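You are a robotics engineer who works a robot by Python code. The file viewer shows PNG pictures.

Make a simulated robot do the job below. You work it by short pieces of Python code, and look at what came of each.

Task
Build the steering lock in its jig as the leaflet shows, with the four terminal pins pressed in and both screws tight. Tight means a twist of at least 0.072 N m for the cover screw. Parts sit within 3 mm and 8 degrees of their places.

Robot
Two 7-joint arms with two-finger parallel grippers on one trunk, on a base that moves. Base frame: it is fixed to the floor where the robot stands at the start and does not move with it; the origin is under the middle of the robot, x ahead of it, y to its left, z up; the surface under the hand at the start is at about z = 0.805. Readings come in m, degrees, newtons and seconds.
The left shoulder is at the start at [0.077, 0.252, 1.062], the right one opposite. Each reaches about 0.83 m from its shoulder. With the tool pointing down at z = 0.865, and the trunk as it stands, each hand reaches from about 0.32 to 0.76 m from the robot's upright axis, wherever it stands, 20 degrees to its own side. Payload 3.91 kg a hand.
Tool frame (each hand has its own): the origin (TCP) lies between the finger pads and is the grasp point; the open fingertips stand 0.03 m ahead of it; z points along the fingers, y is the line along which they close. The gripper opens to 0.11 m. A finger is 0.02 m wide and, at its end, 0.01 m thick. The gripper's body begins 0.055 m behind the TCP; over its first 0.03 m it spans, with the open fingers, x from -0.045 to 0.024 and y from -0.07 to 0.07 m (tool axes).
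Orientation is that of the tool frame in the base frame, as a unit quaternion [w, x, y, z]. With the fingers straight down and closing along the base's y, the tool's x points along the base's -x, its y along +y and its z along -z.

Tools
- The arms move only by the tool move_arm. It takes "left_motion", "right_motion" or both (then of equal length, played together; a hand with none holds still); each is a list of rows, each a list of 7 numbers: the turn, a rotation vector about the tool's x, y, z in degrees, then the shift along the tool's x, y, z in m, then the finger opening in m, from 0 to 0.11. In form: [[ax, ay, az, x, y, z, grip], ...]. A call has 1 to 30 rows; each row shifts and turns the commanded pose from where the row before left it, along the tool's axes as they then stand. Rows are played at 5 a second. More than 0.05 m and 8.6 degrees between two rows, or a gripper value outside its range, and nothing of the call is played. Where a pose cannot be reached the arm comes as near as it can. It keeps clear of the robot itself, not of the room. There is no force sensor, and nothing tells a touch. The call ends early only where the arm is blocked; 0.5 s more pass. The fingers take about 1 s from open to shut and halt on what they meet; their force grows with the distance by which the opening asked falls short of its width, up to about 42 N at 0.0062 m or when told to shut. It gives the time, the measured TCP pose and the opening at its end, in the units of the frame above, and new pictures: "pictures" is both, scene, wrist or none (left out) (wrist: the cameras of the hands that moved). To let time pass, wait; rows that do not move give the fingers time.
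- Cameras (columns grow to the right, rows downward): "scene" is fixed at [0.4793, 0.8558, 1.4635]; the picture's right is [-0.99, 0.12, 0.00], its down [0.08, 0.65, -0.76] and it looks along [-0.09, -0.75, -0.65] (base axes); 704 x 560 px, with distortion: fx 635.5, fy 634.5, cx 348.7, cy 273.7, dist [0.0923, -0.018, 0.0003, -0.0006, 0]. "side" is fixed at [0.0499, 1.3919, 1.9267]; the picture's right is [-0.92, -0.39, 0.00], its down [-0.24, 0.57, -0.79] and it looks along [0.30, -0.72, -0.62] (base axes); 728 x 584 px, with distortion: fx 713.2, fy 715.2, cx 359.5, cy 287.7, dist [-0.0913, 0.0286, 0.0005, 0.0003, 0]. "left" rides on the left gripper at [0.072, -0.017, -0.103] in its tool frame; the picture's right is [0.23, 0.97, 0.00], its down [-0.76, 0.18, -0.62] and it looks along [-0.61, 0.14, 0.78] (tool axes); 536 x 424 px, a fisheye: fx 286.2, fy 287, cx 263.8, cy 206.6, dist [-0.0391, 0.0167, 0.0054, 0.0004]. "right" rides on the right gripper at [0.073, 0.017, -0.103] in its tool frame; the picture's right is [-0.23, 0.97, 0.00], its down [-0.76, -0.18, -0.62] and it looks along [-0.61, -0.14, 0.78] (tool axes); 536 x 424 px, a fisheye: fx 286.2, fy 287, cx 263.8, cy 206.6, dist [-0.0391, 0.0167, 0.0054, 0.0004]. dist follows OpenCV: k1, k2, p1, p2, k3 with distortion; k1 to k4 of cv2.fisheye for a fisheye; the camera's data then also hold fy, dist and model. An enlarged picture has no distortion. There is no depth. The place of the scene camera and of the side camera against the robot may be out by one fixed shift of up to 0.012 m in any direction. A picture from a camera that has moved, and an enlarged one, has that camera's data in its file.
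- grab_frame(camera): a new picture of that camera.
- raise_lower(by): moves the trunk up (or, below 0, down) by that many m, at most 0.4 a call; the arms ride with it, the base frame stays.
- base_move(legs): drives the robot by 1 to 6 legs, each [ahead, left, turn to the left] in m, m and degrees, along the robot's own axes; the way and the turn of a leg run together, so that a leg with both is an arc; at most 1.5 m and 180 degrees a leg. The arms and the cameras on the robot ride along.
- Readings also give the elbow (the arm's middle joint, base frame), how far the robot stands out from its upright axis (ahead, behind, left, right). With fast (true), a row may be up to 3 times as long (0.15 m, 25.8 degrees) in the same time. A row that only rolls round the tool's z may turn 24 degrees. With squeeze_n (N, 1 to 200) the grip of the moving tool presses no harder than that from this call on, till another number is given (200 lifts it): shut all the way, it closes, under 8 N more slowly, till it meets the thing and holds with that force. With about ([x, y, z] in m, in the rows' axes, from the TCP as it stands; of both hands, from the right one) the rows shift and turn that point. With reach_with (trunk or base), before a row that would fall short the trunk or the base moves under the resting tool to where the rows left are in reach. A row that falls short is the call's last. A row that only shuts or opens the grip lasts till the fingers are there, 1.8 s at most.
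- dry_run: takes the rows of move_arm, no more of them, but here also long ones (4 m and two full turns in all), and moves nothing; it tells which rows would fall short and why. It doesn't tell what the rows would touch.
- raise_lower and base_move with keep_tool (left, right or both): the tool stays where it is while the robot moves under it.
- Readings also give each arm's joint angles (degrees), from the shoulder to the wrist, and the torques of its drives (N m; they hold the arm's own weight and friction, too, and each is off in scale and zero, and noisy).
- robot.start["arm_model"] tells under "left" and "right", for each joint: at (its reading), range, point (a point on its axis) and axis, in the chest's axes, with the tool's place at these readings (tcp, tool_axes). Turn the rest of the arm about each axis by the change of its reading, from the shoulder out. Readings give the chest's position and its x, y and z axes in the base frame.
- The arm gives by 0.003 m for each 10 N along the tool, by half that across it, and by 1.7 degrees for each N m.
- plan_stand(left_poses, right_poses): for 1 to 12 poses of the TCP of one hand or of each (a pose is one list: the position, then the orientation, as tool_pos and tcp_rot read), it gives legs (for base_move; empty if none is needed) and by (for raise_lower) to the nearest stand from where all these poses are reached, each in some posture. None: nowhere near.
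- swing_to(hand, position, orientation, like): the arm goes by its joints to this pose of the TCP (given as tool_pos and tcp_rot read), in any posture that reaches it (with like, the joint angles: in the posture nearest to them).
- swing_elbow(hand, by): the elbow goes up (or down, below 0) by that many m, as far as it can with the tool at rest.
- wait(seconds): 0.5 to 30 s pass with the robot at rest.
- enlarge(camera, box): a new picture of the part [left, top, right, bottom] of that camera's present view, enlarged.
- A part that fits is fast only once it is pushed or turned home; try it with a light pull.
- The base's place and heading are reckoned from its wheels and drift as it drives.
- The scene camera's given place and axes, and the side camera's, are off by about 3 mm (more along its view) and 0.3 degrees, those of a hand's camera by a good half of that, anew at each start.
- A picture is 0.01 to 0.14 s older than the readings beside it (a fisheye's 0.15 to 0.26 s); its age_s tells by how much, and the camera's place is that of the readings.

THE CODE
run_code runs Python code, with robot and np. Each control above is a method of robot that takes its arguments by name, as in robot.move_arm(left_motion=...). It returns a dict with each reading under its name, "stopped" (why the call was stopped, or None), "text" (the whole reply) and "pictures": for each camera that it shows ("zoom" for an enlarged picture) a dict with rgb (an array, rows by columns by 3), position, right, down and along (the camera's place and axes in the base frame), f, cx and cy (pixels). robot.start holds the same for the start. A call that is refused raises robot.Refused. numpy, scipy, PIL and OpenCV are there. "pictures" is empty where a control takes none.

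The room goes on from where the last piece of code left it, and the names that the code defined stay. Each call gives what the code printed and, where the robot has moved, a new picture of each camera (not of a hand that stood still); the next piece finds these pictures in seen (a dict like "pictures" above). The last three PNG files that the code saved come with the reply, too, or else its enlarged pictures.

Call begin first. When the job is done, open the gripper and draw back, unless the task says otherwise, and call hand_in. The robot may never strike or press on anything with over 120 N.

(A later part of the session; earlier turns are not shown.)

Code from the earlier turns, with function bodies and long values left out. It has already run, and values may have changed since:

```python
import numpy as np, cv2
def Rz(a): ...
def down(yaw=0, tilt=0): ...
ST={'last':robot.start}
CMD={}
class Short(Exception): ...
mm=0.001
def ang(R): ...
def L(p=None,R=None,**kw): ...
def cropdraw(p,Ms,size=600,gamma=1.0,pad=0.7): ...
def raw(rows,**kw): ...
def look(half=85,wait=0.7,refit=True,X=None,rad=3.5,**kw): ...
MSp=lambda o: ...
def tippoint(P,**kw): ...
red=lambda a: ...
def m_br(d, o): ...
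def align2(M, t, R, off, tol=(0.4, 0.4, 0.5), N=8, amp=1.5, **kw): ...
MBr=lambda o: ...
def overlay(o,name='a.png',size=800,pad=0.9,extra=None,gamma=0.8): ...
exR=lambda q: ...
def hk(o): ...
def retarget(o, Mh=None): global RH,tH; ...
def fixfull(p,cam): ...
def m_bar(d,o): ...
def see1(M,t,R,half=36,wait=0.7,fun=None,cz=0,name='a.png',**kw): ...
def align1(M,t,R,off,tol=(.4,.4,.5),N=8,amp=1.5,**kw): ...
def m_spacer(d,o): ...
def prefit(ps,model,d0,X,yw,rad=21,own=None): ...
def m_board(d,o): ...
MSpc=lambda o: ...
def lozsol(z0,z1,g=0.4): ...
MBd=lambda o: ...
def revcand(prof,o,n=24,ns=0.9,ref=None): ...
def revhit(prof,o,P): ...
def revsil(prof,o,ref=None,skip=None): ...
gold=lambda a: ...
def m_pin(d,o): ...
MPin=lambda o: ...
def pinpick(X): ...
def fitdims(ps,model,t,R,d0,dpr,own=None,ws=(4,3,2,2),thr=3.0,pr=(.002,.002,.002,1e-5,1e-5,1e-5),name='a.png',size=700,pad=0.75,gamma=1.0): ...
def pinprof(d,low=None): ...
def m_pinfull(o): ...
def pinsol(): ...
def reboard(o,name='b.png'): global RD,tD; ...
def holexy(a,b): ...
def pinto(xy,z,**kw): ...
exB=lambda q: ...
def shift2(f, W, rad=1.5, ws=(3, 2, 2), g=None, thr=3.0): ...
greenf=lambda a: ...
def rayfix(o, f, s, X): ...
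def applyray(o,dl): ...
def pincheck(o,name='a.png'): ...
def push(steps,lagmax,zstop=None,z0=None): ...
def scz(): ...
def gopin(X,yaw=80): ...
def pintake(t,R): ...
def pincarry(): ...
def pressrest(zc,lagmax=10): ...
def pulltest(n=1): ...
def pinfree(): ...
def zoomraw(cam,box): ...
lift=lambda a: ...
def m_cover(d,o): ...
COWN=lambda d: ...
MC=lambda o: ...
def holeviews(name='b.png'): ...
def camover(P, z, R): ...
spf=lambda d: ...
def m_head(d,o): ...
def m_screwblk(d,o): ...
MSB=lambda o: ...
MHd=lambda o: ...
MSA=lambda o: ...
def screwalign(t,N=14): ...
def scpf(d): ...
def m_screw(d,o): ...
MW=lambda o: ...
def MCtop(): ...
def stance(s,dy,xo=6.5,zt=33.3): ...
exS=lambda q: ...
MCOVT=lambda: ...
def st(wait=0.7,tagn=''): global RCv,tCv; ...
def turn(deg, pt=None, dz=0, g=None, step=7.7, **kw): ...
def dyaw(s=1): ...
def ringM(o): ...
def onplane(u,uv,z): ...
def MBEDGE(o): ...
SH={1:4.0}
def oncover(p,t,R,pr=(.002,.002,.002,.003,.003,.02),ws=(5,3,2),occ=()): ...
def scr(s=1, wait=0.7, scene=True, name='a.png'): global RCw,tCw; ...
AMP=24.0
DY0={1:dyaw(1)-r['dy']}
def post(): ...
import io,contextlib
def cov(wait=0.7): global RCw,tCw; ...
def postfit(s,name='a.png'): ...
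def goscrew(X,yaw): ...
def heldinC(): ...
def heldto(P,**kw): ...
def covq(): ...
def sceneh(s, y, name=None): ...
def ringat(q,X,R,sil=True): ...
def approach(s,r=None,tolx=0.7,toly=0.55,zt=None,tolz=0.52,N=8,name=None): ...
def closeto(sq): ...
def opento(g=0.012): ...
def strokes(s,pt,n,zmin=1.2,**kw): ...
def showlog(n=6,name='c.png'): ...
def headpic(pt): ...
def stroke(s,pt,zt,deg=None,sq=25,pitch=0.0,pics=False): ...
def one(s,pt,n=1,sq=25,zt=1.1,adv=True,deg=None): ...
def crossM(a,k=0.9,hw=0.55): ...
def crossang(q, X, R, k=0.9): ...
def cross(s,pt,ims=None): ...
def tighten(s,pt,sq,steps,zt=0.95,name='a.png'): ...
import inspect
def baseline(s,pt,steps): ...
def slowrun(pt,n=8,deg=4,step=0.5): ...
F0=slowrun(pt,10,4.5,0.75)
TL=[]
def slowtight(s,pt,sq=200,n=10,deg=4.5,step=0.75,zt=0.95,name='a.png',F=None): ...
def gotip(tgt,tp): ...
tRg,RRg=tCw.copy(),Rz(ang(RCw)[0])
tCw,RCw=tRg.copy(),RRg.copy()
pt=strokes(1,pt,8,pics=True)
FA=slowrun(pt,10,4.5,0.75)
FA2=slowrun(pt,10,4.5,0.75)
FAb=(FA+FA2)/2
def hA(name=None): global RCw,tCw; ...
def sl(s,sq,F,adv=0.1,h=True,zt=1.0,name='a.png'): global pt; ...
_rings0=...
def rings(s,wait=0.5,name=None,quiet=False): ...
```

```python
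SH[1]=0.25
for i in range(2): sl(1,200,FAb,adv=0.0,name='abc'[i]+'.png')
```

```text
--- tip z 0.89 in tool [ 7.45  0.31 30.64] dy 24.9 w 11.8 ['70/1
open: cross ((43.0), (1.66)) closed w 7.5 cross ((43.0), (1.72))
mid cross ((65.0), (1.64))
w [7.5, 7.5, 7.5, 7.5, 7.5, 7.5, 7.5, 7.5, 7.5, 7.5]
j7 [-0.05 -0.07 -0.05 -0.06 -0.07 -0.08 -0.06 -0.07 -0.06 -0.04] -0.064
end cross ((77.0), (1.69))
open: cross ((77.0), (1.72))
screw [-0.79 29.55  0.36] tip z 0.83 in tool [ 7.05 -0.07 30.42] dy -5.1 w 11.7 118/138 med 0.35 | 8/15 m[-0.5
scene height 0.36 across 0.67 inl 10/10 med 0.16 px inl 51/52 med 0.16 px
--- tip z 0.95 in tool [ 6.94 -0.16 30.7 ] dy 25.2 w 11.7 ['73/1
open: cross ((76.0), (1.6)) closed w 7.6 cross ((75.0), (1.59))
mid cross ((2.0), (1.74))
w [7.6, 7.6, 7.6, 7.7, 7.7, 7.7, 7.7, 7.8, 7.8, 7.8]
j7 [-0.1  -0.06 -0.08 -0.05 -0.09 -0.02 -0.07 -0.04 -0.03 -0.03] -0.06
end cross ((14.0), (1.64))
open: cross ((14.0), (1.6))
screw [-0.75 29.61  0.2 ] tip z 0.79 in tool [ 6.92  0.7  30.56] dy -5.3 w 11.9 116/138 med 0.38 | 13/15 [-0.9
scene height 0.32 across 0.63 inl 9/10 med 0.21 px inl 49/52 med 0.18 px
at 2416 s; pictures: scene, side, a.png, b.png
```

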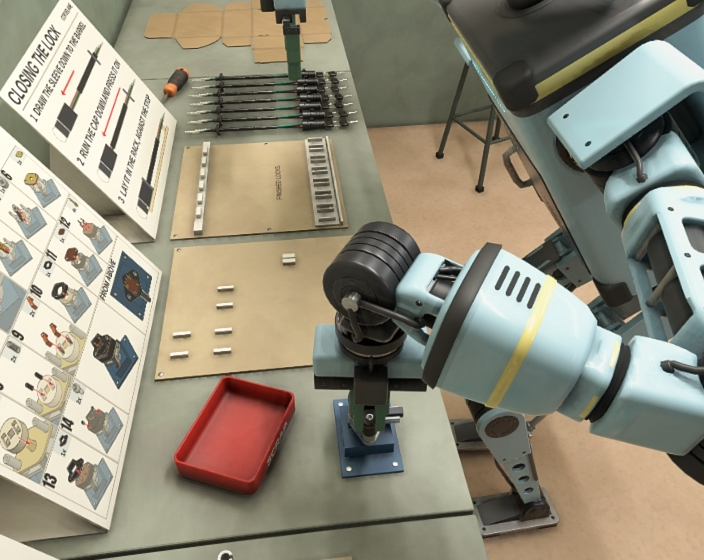

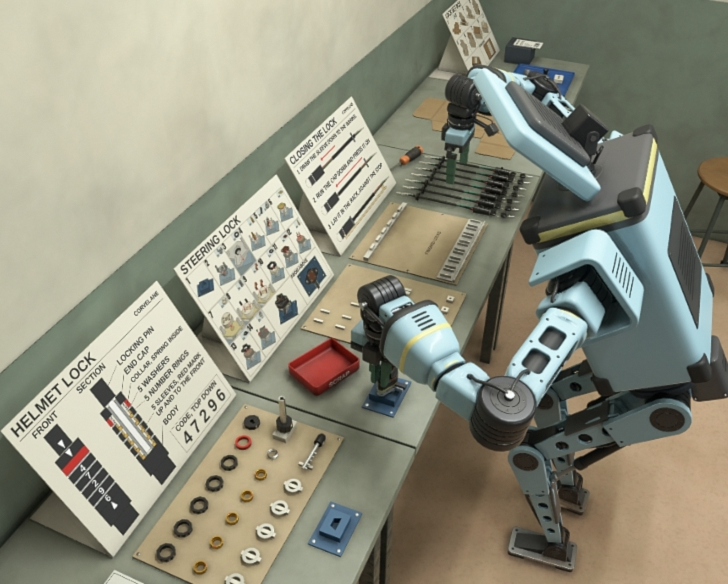

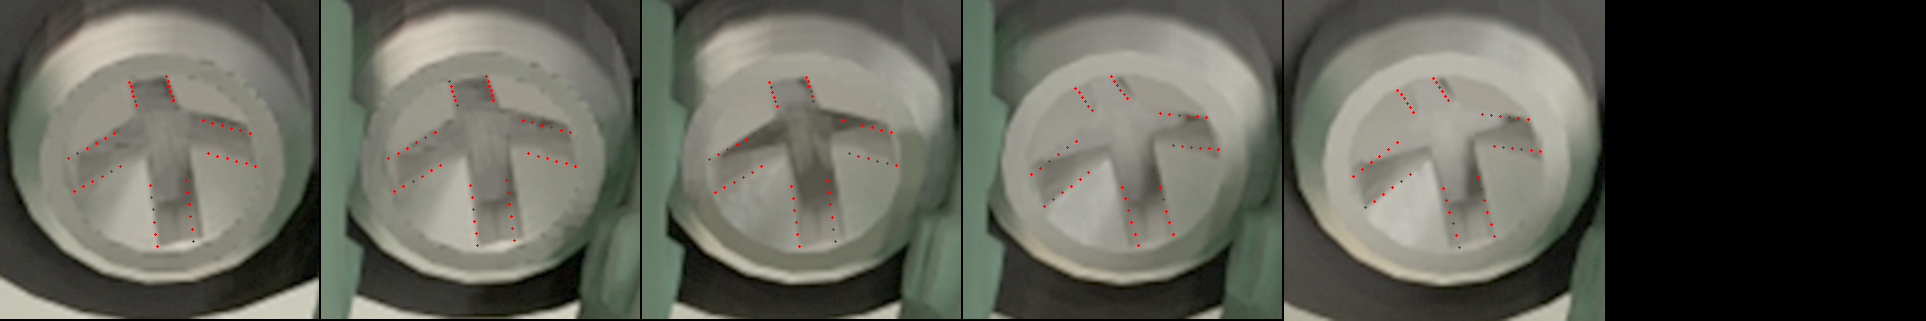

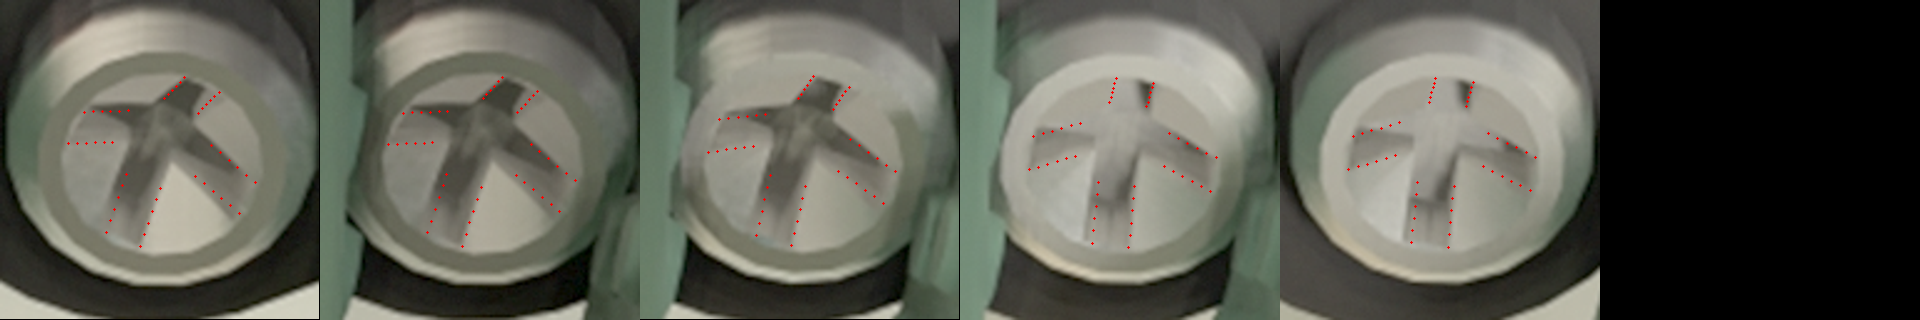

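```python
for i in range(2): sl(1,200,FAb,adv=0.0,name='abc'[i]+'.png')
print(TL[-3][2][:,4:].T-FAb[:,4:].T)
for k in (-2,-1): print((TL[k][2][:,4:6].T-FAb[:,4:6].T).round(2))
```

```text
--- tip z 1.02 in tool [ 6.53 -0.01 30.77] dy 25.1 w 11.9 ['68/1
open: cross ((21.0), (1.59)) closed w 8.1 cross ((20.0), (1.57))
mid cross ((17.0), (1.27))
w [8.0, 7.5, 7.1, 7.1, 7.0, 7.0, 7.0, 7.0, 7.0, 7.0]
j7 [-0.07 -0.07  0.02 -0.02 -0.03 -0.1  -0.08 -0.1  -0.09 -0.06] -0.063
end cross ((34.0), (1.51))
open: cross ((41.0), (1.47))
screw [-0.73 29.64  0.27] tip z 1.13 in tool [ 6.91  1.65 30.81] dy -5.1 w 12.2 110/137 med 0.44 | 13/15 [-1. 
scene height 0.33 across 0.63 inl 10/10 med 0.10 px inl 52/52 med 0.17 px
--- tip z 1.01 in tool [ 6.8  -0.02 30.76] dy 25.1 w 12.1 ['67/1
open: cross ((41.0), (1.68)) closed w 7.5 cross ((42.0), (1.75))
mid cross ((15.0), (1.15))
w [7.5, 7.5, 7.5, 7.5, 7.4, 7.2, 7.2, 7.4, 7.4, 7.3]
j7 [-0.12 -0.09 -0.12 -0.13 -0.07 -0.13 -0.08 -0.09 -0.11 -0.  ] -0.097
end cross ((56.0), (1.7))
open: cross ((57.0), (1.63))
screw [-0.76 29.58  0.3 ] tip z 0.83 in tool [ 6.75  0.04 30.51] dy -5.1 w 12.3 114/138 med 0.39 | 10/16 [-0.5
scene height 0.28 across 0.65 inl 10/10 med 0.10 px inl 52/52 med 0.16 px
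[[ 0.54  -0.015  0.195 -0.08   0.07  -0.075  0.04  -0.43  -0.645 -0.425]
 [ 0.08   0.485 -0.165  0.405  0.     0.58   0.185  0.61   0.295  0.43 ]
 [-0.103 -0.063 -0.083 -0.053 -0.093 -0.023 -0.073 -0.043 -0.033 -0.033]]
[[-0.36  0.38 -0.11 -0.31 -0.65 -0.3  -0.39 -0.36 -0.72 -0.23]
 [ 0.47  0.06  0.52  0.4   0.38  0.59  0.66  0.68  0.36  0.54]]
[[ 0.53  0.58  0.64  0.15  0.19  0.28  0.19  0.12  0.02 -0.18]
 [ 0.27  0.12  0.05  0.04 -0.07  0.07 -0.07 -0.14 -0.06  0.28]]
at 2463 s; pictures: scene, side, a.png, b.png
```

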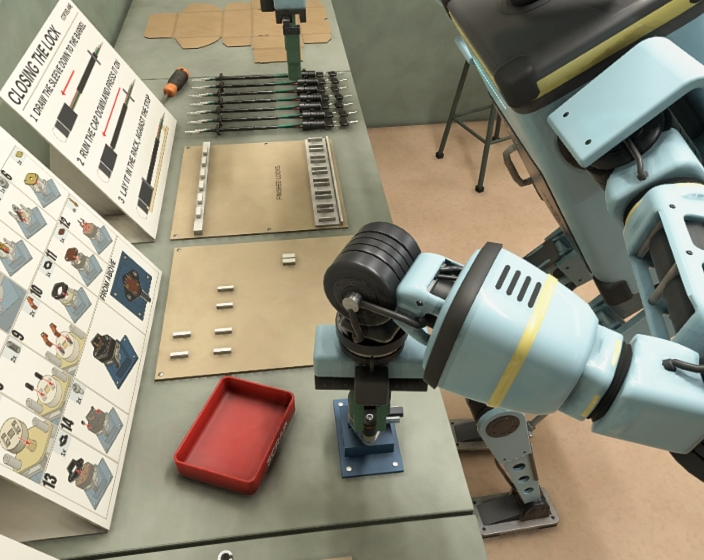

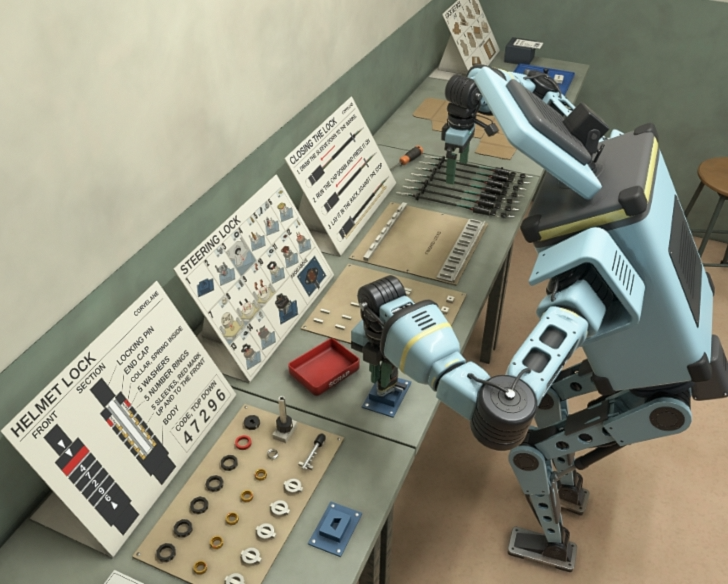

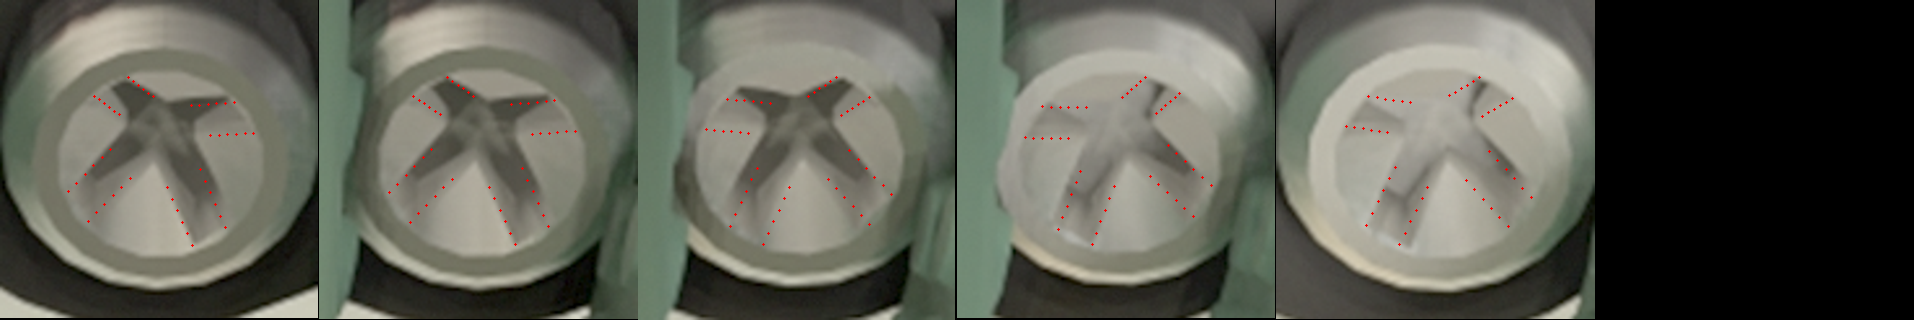

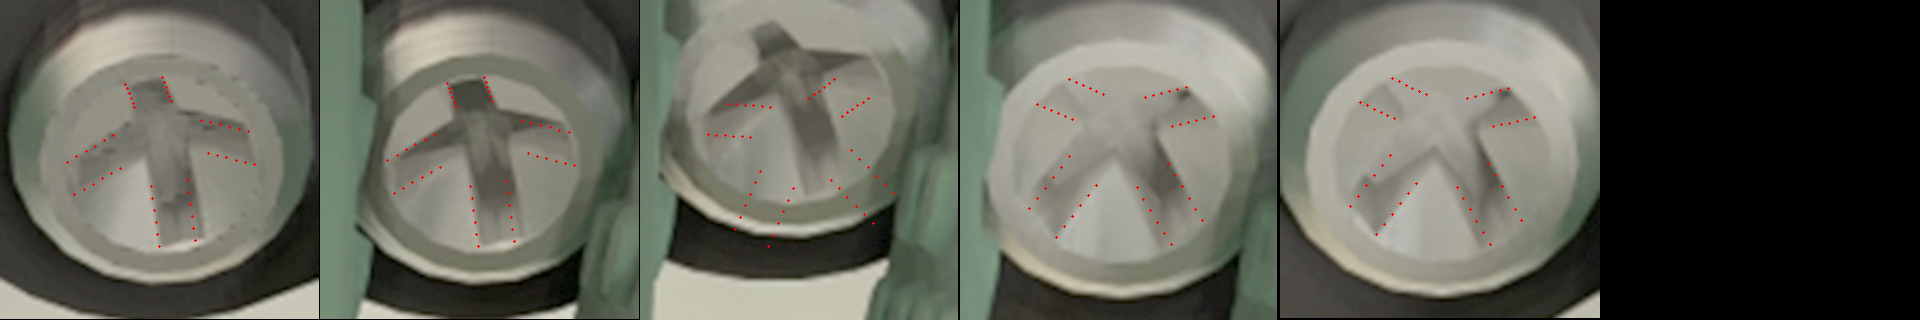

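```python
sl(1,200,FAb,adv=0.0,name='a.png')
print((TL[-1][2][:,4:6].T-FAb[:,4:6].T).round(2))
D=np.vstack([T-FAb for s,q,T in TL[-4:]]); 
A=np.c_[np.kron(np.eye(4),np.ones((10,1))),D[:,4],D[:,5]]; x=np.linalg.lstsq(A,D[:,6],rcond=None)[0]; print(x.round(3), (A@x-D[:,6]).std().round(3))
```

```text
--- tip z 1.07 in tool [ 6.67 -0.22 30.82] dy 24.8 w 12.3 ['72/1
open: cross ((56.0), (1.66)) closed w 7.3 cross ((57.0), (1.57))
mid cross ((68.0), (1.84))
w [7.3, 7.3, 7.3, 7.2, 7.2, 7.2, 7.3, 7.3, 7.3, 7.2]
j7 [-0.08 -0.06 -0.01 -0.02 -0.08 -0.08 -0.07 -0.11 -0.08 -0.11] -0.073
end cross ((70.0), (1.53))
open: cross ((70.0), (1.59))
screw [-0.7  29.66  0.2 ] tip z 1.06 in tool [ 6.33  0.89 30.83] dy -5.1 w 12.1 110/138 med 0.40 | 13/15 [-0.9
scene height 0.25 across 0.62 inl 10/10 med 0.10 px inl 52/52 med 0.19 px
[[ 0.1   0.46 -0.02  0.09  0.2   0.18 -0.18 -0.02 -0.1  -0.22]
 [ 0.09  0.06  0.3   0.06 -0.21  0.06  0.32 -0.01  0.26  0.37]]
[-0.069 -0.082 -0.092 -0.075 -0.025  0.025] 0.032
at 2484 s; pictures: scene, side, a.png
```

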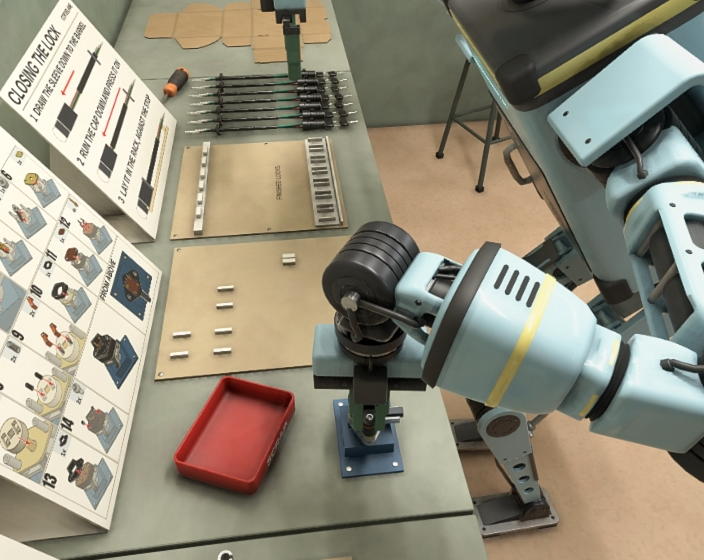

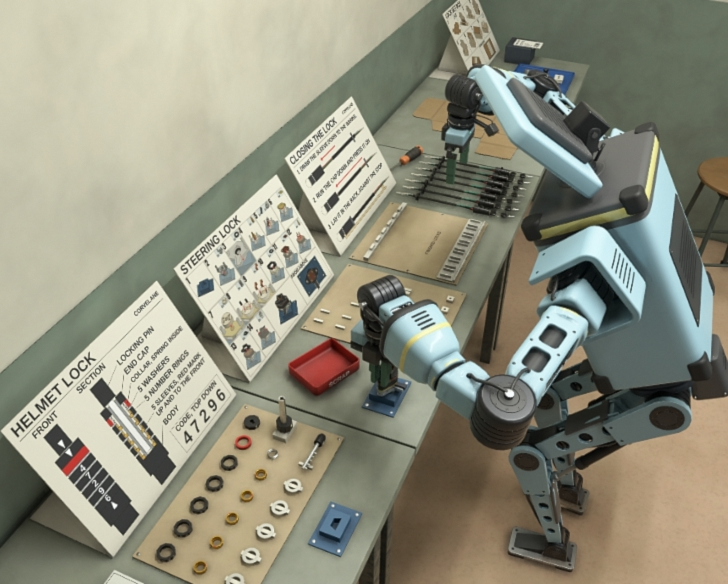

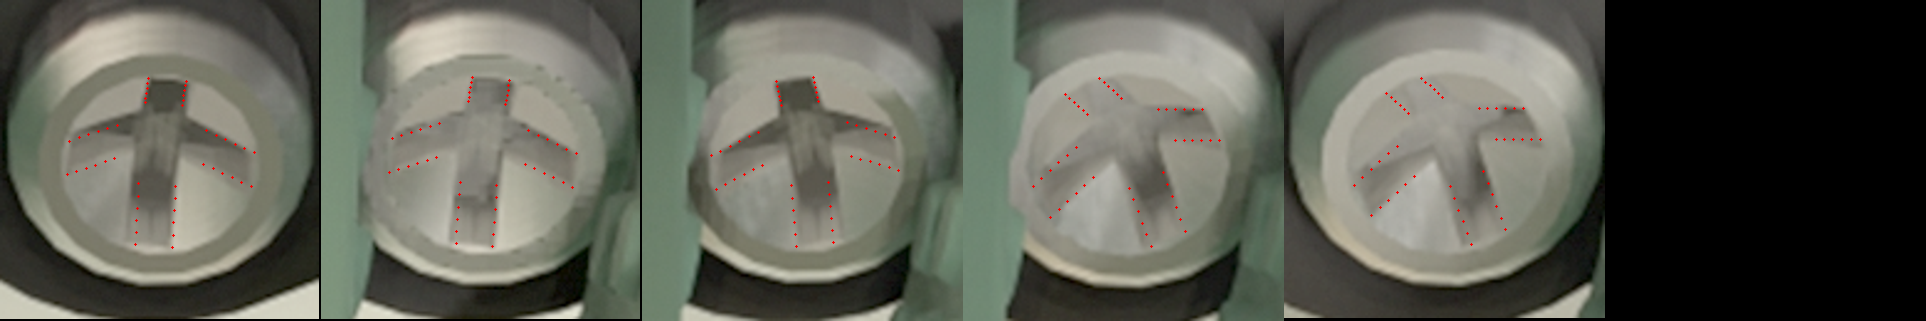

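```python
sl(1,200,FAb,adv=0.0,name='a.png',zt=0.9)
hA('b.png')
```

```text
--- tip z 0.99 in tool [ 6.91  0.19 30.74] dy 25.1 w 12.0 ['63/1
open: cross ((73.0), (1.37)) closed w 7.3 cross ((68.0), (1.65))
mid cross ((78.0), (1.79))
w [7.4, 7.4, 7.4, 7.4, 7.3, 7.4, 7.4, 7.3, 7.3, 7.4]
j7 [-0.03 -0.07 -0.08 -0.09 -0.02 -0.02 -0.02  0.01 -0.02 -0.09] -0.046
end cross ((78.0), (1.6))
open: cross ((78.0), (1.76))
screw [-0.7  29.68  0.21] tip z 0.85 in tool [ 7.36  1.74 30.56] dy -4.8 w 12.3 109/138 med 0.40 | 14/18 [-0.9
scene height 0.23 across 0.58 inl 12/12 med 0.24 px inl 52/52 med 0.19 px
screw [-0.7  29.68  0.21] tip z 0.85 in tool [ 7.35  1.74 30.57] dy -4.8 w 12.3 110/138 med 0.42 | 14/18 [-0.9 -0.1] | 119/152  j7 -0.12
scene height 0.23 across 0.58 inl 12/12 med 0.23 px inl 52/52 med 0.20 px
at 2511 s; pictures: scene, side, a.png, b.png
```

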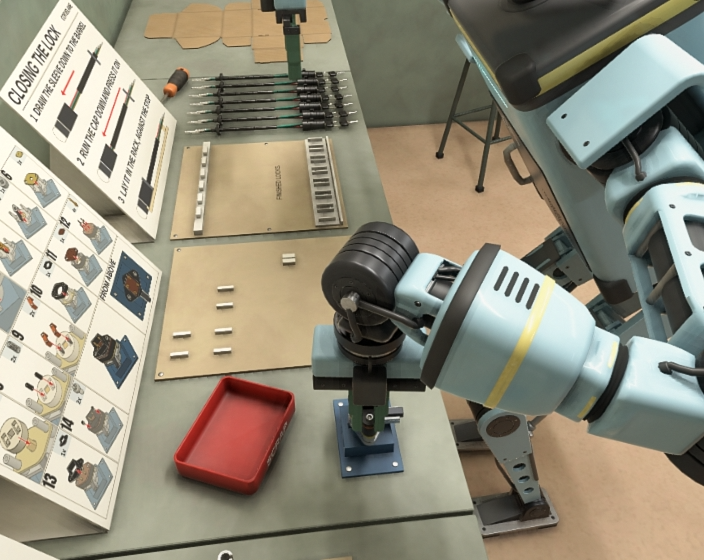

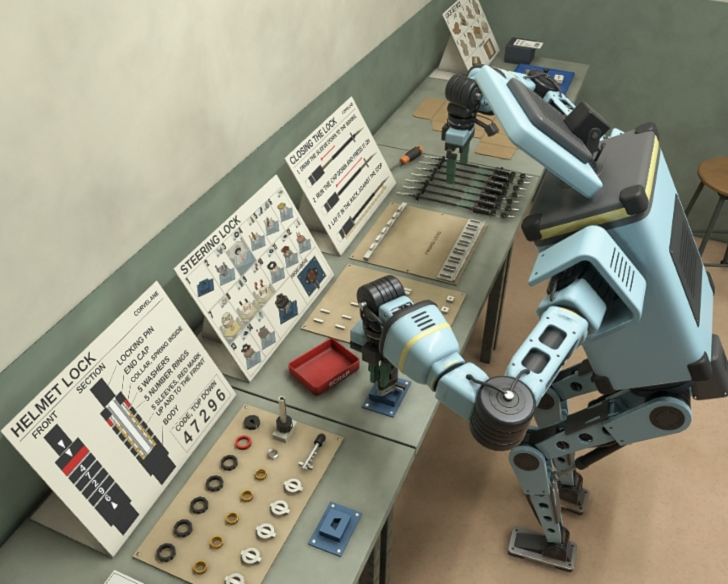

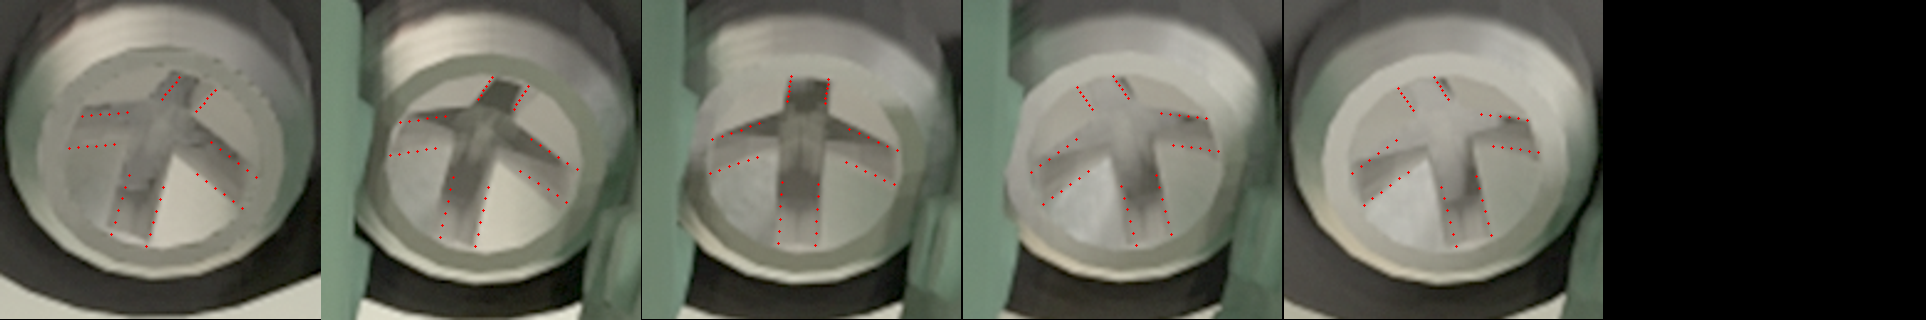

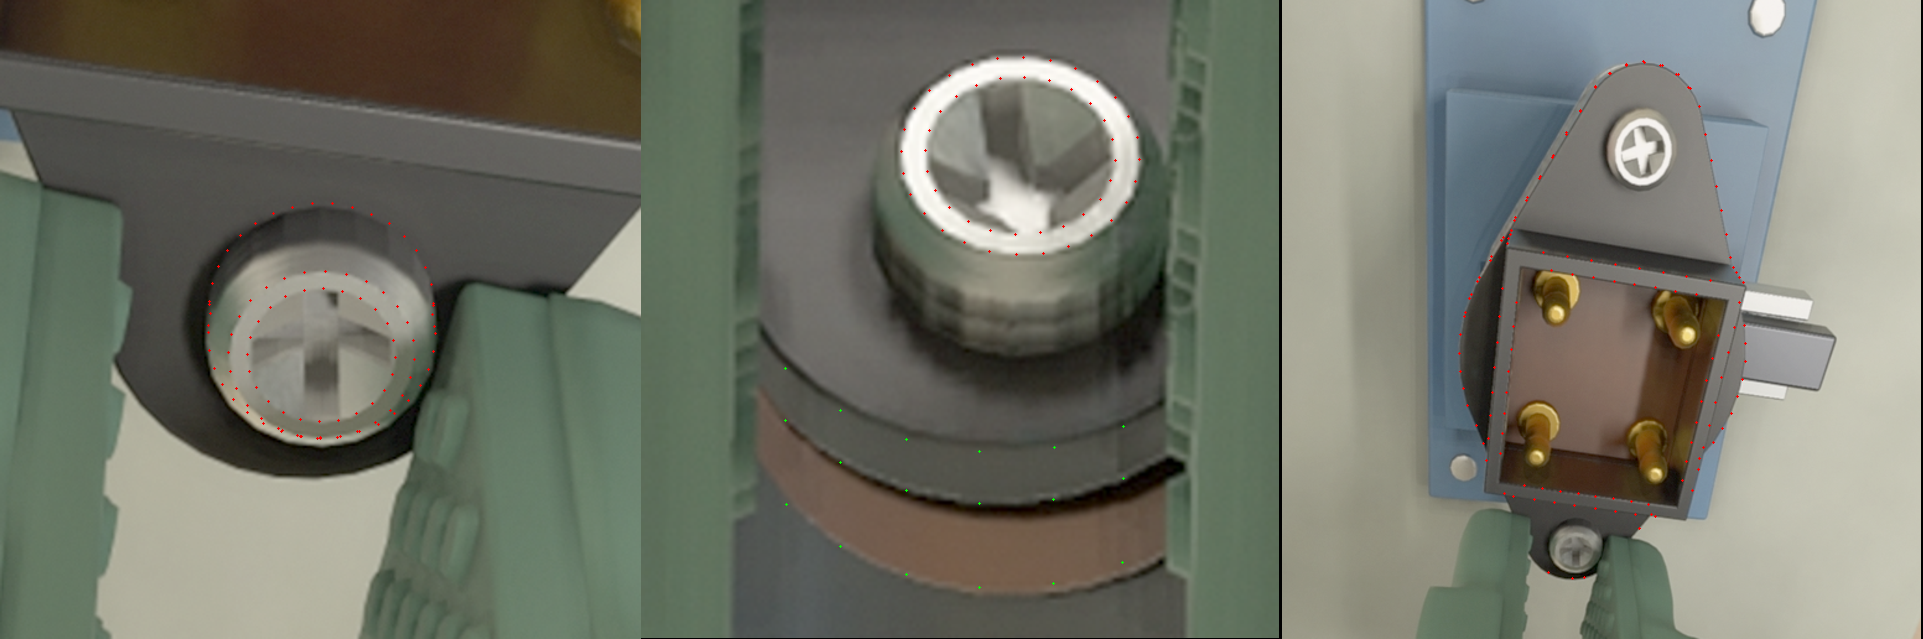

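```python
r,ok=approach(1,zt=1.8)
raw([(0,0,10)]*4)
zc=CMD['left'][0][2]
L([tRg[0],tRg[1]+0.018,zc],down(20),quiet=True)
L([tRg[0],tRg[1],zc],down(-45),quiet=True)
P=tRg+RRg@np.array([0,-36,0])*mm
L([P[0],P[1],zc],down(-92))
print(ST['last']['left_joint angles'])
SH[1]=0.1; SH[-1]=-0.1
tCw,RCw=tRg.copy(),RRg.copy()
p,W,tp=cov(); cropdraw(p,[W],800,0.6,0.6).save('a.png')
```

```text
tip z 0.99 in tool [ 7.24  1.72 30.74] dy -5.2 w 12.3 ['70/100', '79/99 '] [ 9.13  9.3   7.58 -0.34  0.13  0.32 -0.14]
tip z 1.03 in tool [ 7.   -0.25 30.78] dy -5.2 w 12.0 ['62/100', '75/99 '] [ 9.51 10.65  7.82 -0.25  0.07  0.   -0.16]
tip z 2.08 in tool [ 7.18 -0.28 31.83] dy -5.2 w 12.0 ['63/100', '76/99 '] [ 9.63  9.9   7.81 -0.43  0.09  0.01 -0.15]
left t 2520.6 pos [0.4057 0.3644 0.9431] yaw/tilt/roll [-91.94  -0.16   0.16] grip 0.012 meas-cmd mm [ 3.2 -0.7 -2.1] rot [ 0.16 -0.16  0.06]
[96.3, 72.7, -46.4, 124.1, 94.0, -109.5, -42.9]
tip in cover [  0.03 -35.33  41.73] yaw -3.69 inl 130/149 med 0.24 px
at 2521 s; pictures: scene, left, side, a.png
```

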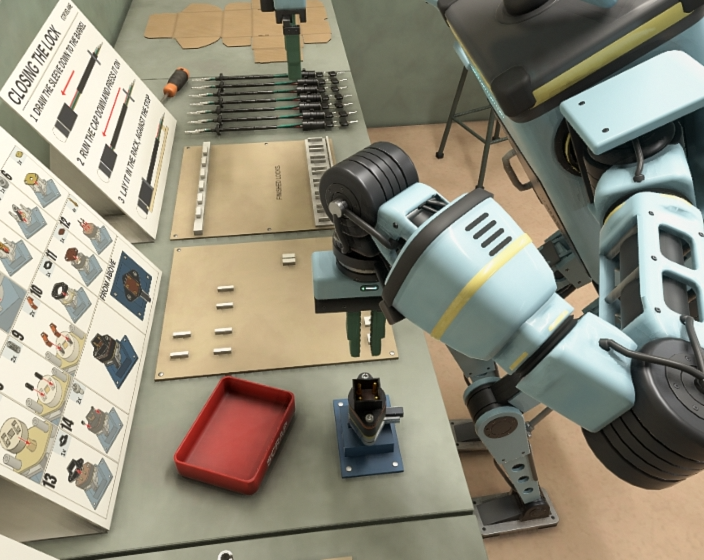

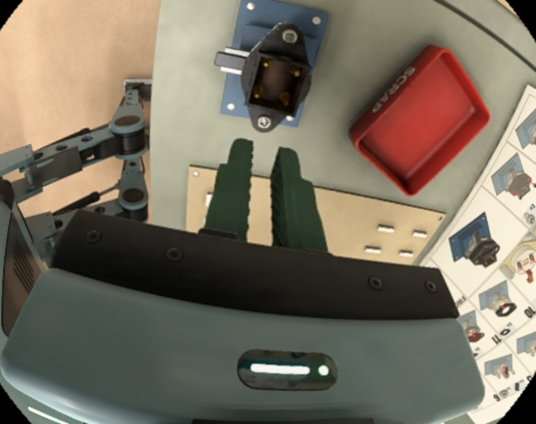

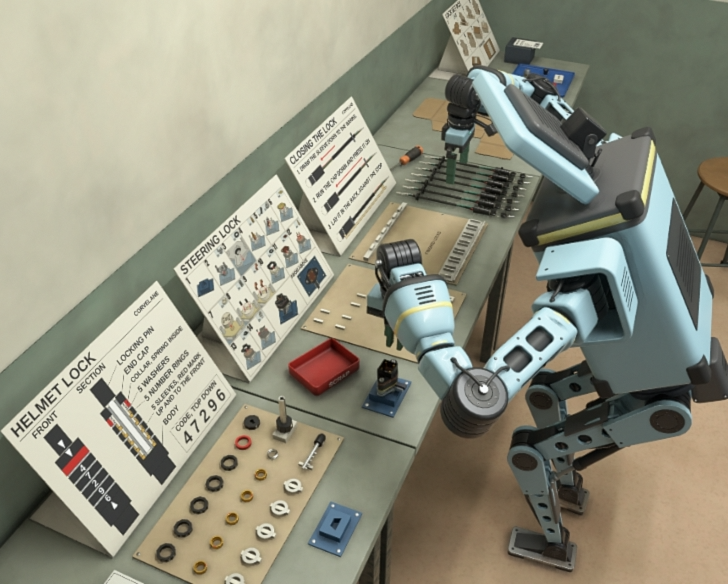

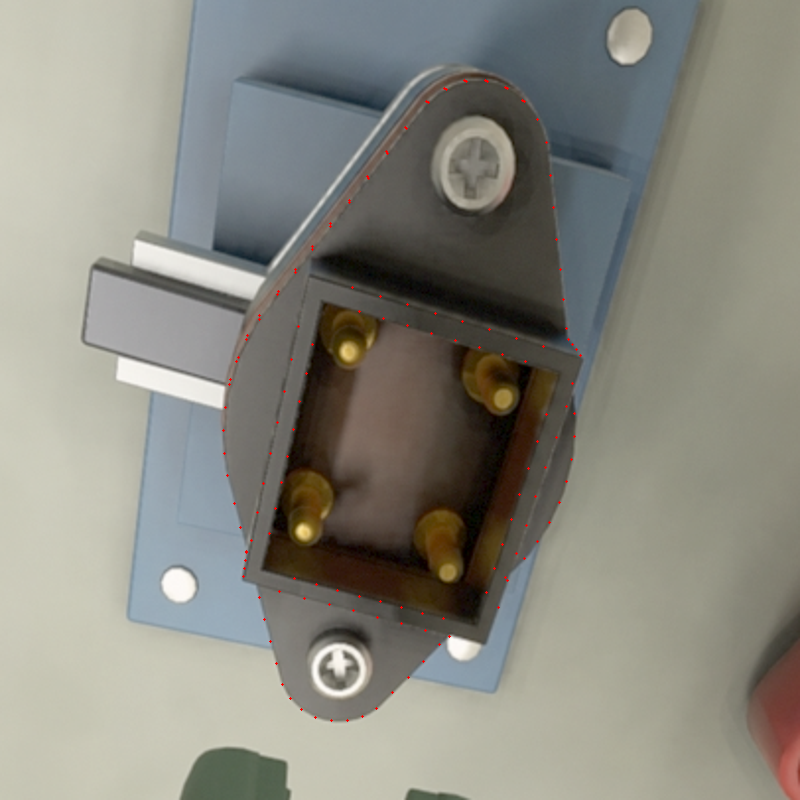

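```python
gotip([-0.3,-35.4,18],tp); p,W,tp=cov()
gotip([-0.3,-35.4,7],tp); p,W,tp=cov()
tRg,RRg=tCw.copy(),Rz(ang(RCw)[0]); r,ok=approach(-1,zt=4.5); r,ok=approach(-1,zt=1.8); pt=r['intool']*mm
turn(dyaw(-1)-AMP-DY0[-1],pt)
F1=slowrun(pt,10,4.5,0.75); print('free',F1[:,6],F1[:,6].mean().round(3))
Fb=(F0+F1)/2; Fb[:,6]=Fb[:,6].mean()
sl(-1,200,Fb,adv=0,zt=1.05)
```

```text
tip in cover [ -1.56 -36.73  18.78] yaw -3.48 inl 115/143 med 0.48 px
tip in cover [  0.23 -34.91   7.16] yaw -3.61 inl 113/140 med 0.47 px
tip z 7.03 in tool [ 6.59 -0.38 37.13] dy 1.4 w 12.0 ['79/100', '63/97 '] [10.71  6.09  7.46 -0.75  0.07 -0.02 -0.15]
tip z 3.98 in tool [ 6.72 -0.34 34.08] dy 1.4 w 12.0 ['78/100', '63/97 '] [10.6   6.78  7.36 -0.42  0.09 -0.05 -0.11]
tip z 5.03 in tool [ 6.57 -0.35 35.13] dy 1.4 w 12.0 ['79/100', '58/97 '] [10.76  5.85  7.28 -0.73  0.05 -0.05 -0.12]
tip z 3.66 in tool [ 6.18 -0.47 33.76] dy 1.4 w 12.0 ['78/100', '64/97 '] [11.05  5.88  7.64 -0.49  0.1  -0.06 -0.14]
tip z 4.77 in tool [ 6.23 -0.53 34.87] dy 1.4 w 12.0 ['79/100', '60/97 '] [10.69  6.19  7.47 -0.49  0.08  0.   -0.12]
tip z 4.79 in tool [ 7.25 -0.44 34.89] dy 1.4 w 12.0 ['78/100', '59/97 '] [10.85  6.16  7.55 -0.52  0.03 -0.02 -0.17]
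tip z 4.78 in tool [ 7.24 -0.44 34.88] dy 1.4 w 12.0 ['77/100', '59/97 '] [10.63  6.38  7.42 -0.66  0.11 -0.03 -0.16]
tip z 2.22 in tool [ 7.8  -0.39 32.32] dy 1.4 w 12.0 ['74/100', '57/97 '] [10.62  6.69  7.43 -0.46  0.06 -0.04 -0.14]
tip z 2.19 in tool [ 6.75 -0.45 32.29] dy 1.4 w 12.0 ['77/100', '59/97 '] [10.61  6.38  7.32 -0.52  0.05 -0.04 -0.14]
free [-0.15 -0.14 -0.09 -0.18 -0.16 -0.17 -0.17 -0.15 -0.17 -0.15] -0.153
--- tip z 0.63 in tool [ 6.86 -0.14 30.73] dy 25.6 w 12.0 ['77/1
open: cross ((62.0), (1.72)) closed w 7.6 cross ((63.0), (1.6))
mid cross ((77.0), (1.66))
w [7.6, 7.6, 7.5, 7.5, 7.5, 7.5, 7.3, 7.3, 7.4, 7.4]
j7 [-0.07 -0.07 -0.06 -0.01 -0.05 -0.09 -0.05 -0.07 -0.09 -0.11] -0.066
end cross ((85.0), (1.82))
open: cross ((84.0), (1.68))
at 2574 s; pictures: scene, left, side, a.png
```

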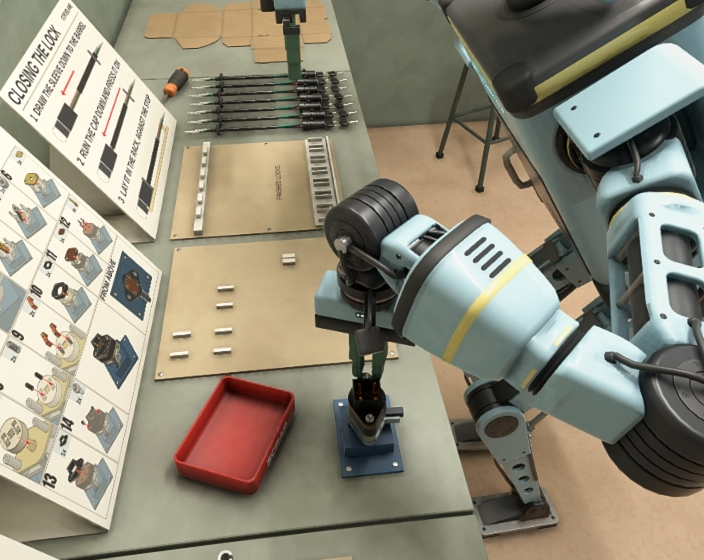

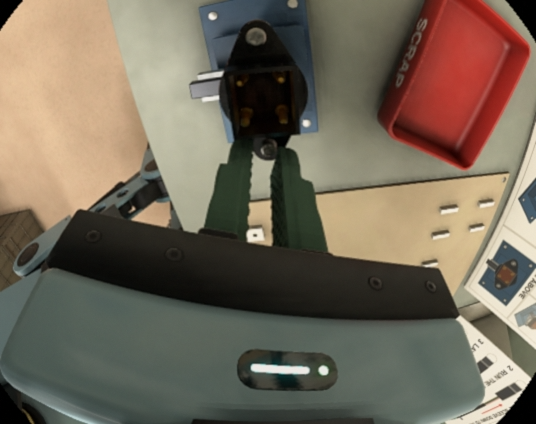

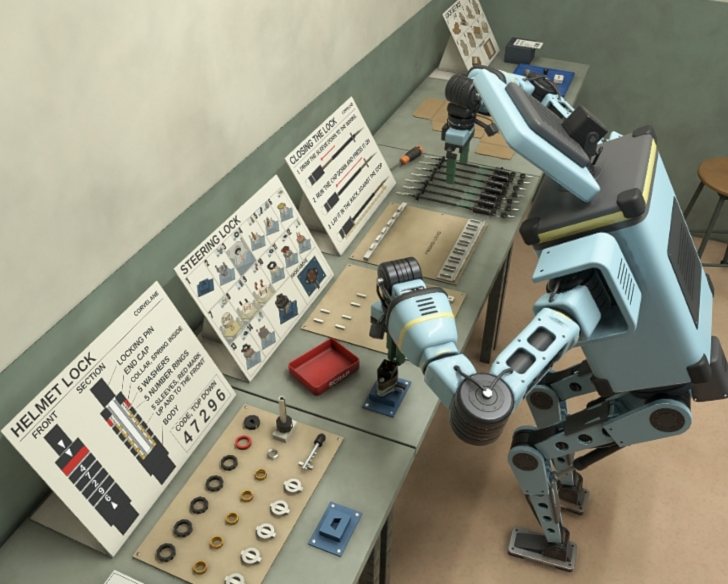

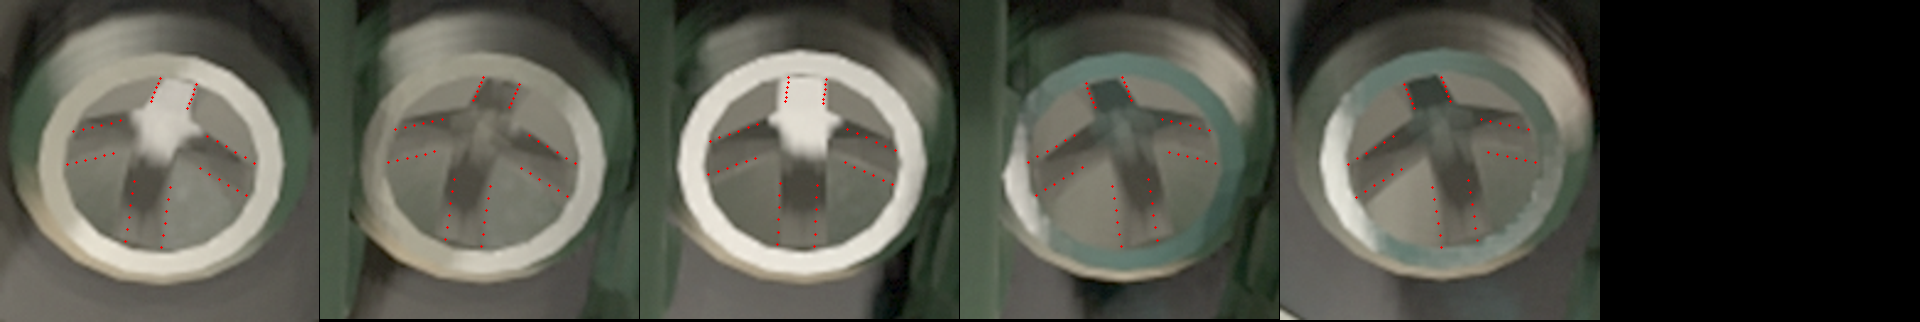

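```python
for i in range(2): sl(-1,200,Fb,adv=0,zt=1.05,name='ab'[i]+'.png')
```

```text
--- tip z 1.09 in tool [ 7.3  -0.38 31.19] dy 25.8 w 12.3 ['78/1
open: cross ((71.0), (1.53)) closed w 7.1 cross ((81.0), (1.58))
mid cross ((81.0), (1.76))
w [7.1, 7.1, 7.8, 7.8, 7.8, 7.7, 7.0, 7.0, 6.9, 7.0]
j7 [-0.08 -0.11 -0.06 -0.1  -0.1  -0.09 -0.09 -0.05 -0.06 -0.05] -0.078
end cross ((0.0), (1.9))
open: cross ((0.0), (1.67))
--- tip z 1.00 in tool [ 7.08  0.19 31.1 ] dy 25.6 w 12.3 ['74/1
open: cross ((86.0), (1.33)) closed w 7.1 cross ((89.0), (1.55))
mid cross ((88.0), (1.65))
w [7.1, 7.2, 7.2, 7.2, 7.2, 7.8, 7.8, 7.8, 7.7, 7.4]
j7 [-0.11 -0.15 -0.08 -0.08 -0.08 -0.1  -0.1  -0.08 -0.07 -0.03] -0.087
end cross ((12.0), (1.68))
open: cross ((12.0), (1.7))
at 2620 s; pictures: scene, side, a.png, b.png
```

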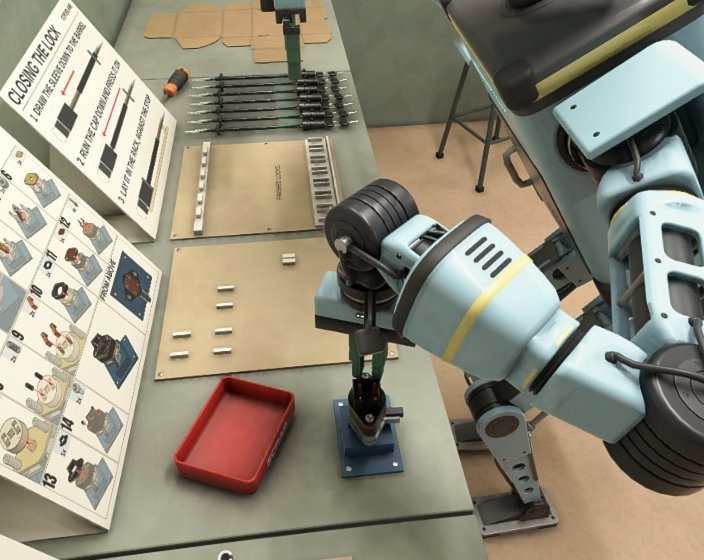

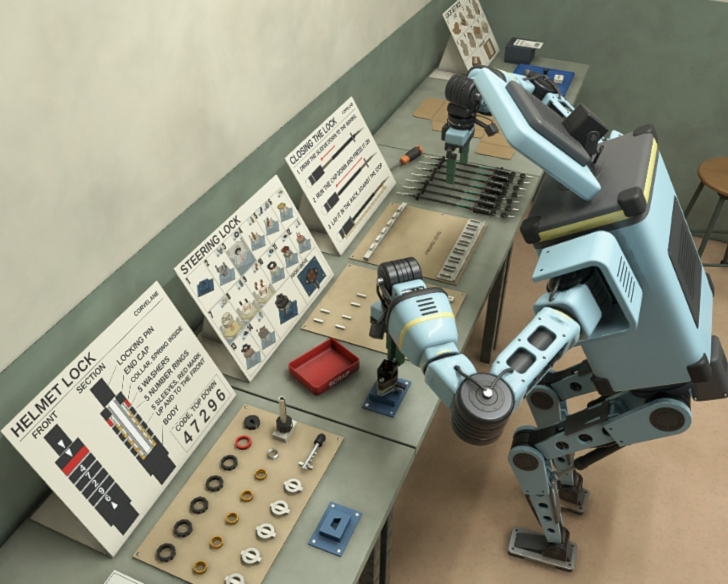

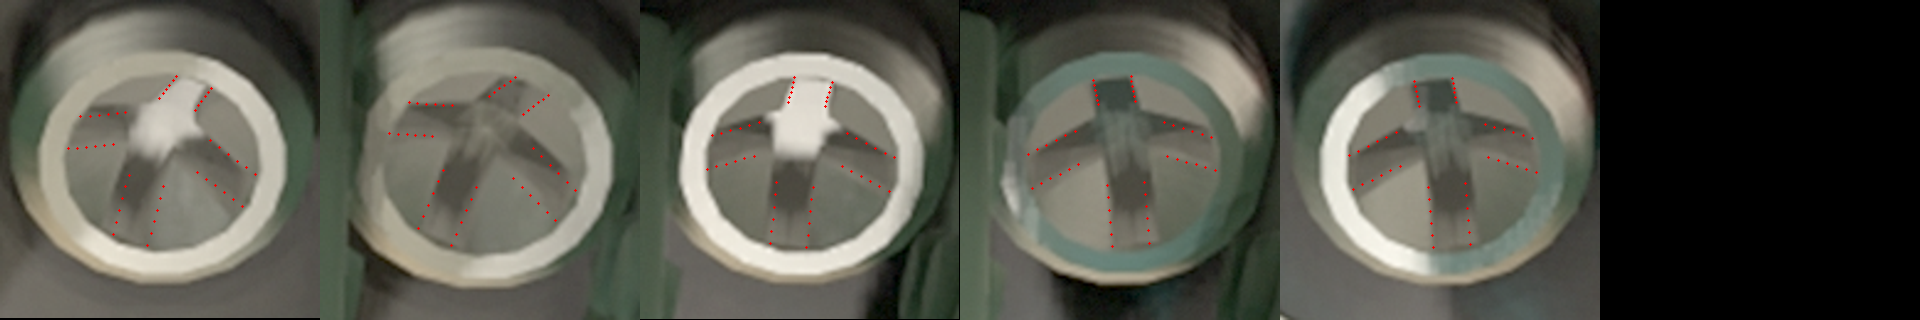

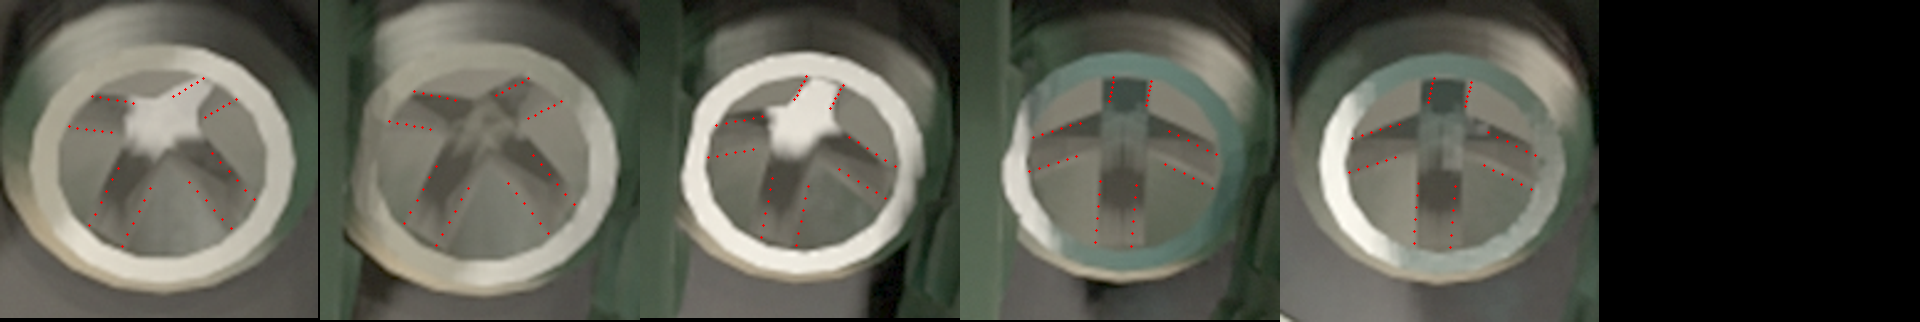

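```python
r,ok=approach(-1,zt=2.0,toly=0.8,tolx=1.0)
raw([(0,0,10)]*5)
zc=CMD['left'][0][2]
L([tRg[0]-0.03,tRg[1],zc+0.02],down(0))
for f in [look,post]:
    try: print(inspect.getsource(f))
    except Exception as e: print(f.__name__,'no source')
```

```text
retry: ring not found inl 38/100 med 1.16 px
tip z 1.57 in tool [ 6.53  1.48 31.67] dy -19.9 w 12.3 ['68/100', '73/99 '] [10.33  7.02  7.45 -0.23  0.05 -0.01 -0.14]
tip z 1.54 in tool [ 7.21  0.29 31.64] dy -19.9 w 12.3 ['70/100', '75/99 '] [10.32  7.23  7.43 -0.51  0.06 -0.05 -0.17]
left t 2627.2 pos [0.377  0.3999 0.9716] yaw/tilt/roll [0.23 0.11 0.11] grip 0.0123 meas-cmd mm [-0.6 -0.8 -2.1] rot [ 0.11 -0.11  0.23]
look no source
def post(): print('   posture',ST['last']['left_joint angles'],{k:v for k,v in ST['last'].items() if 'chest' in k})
at 2627 s; pictures: scene, left, side, fail.png
```

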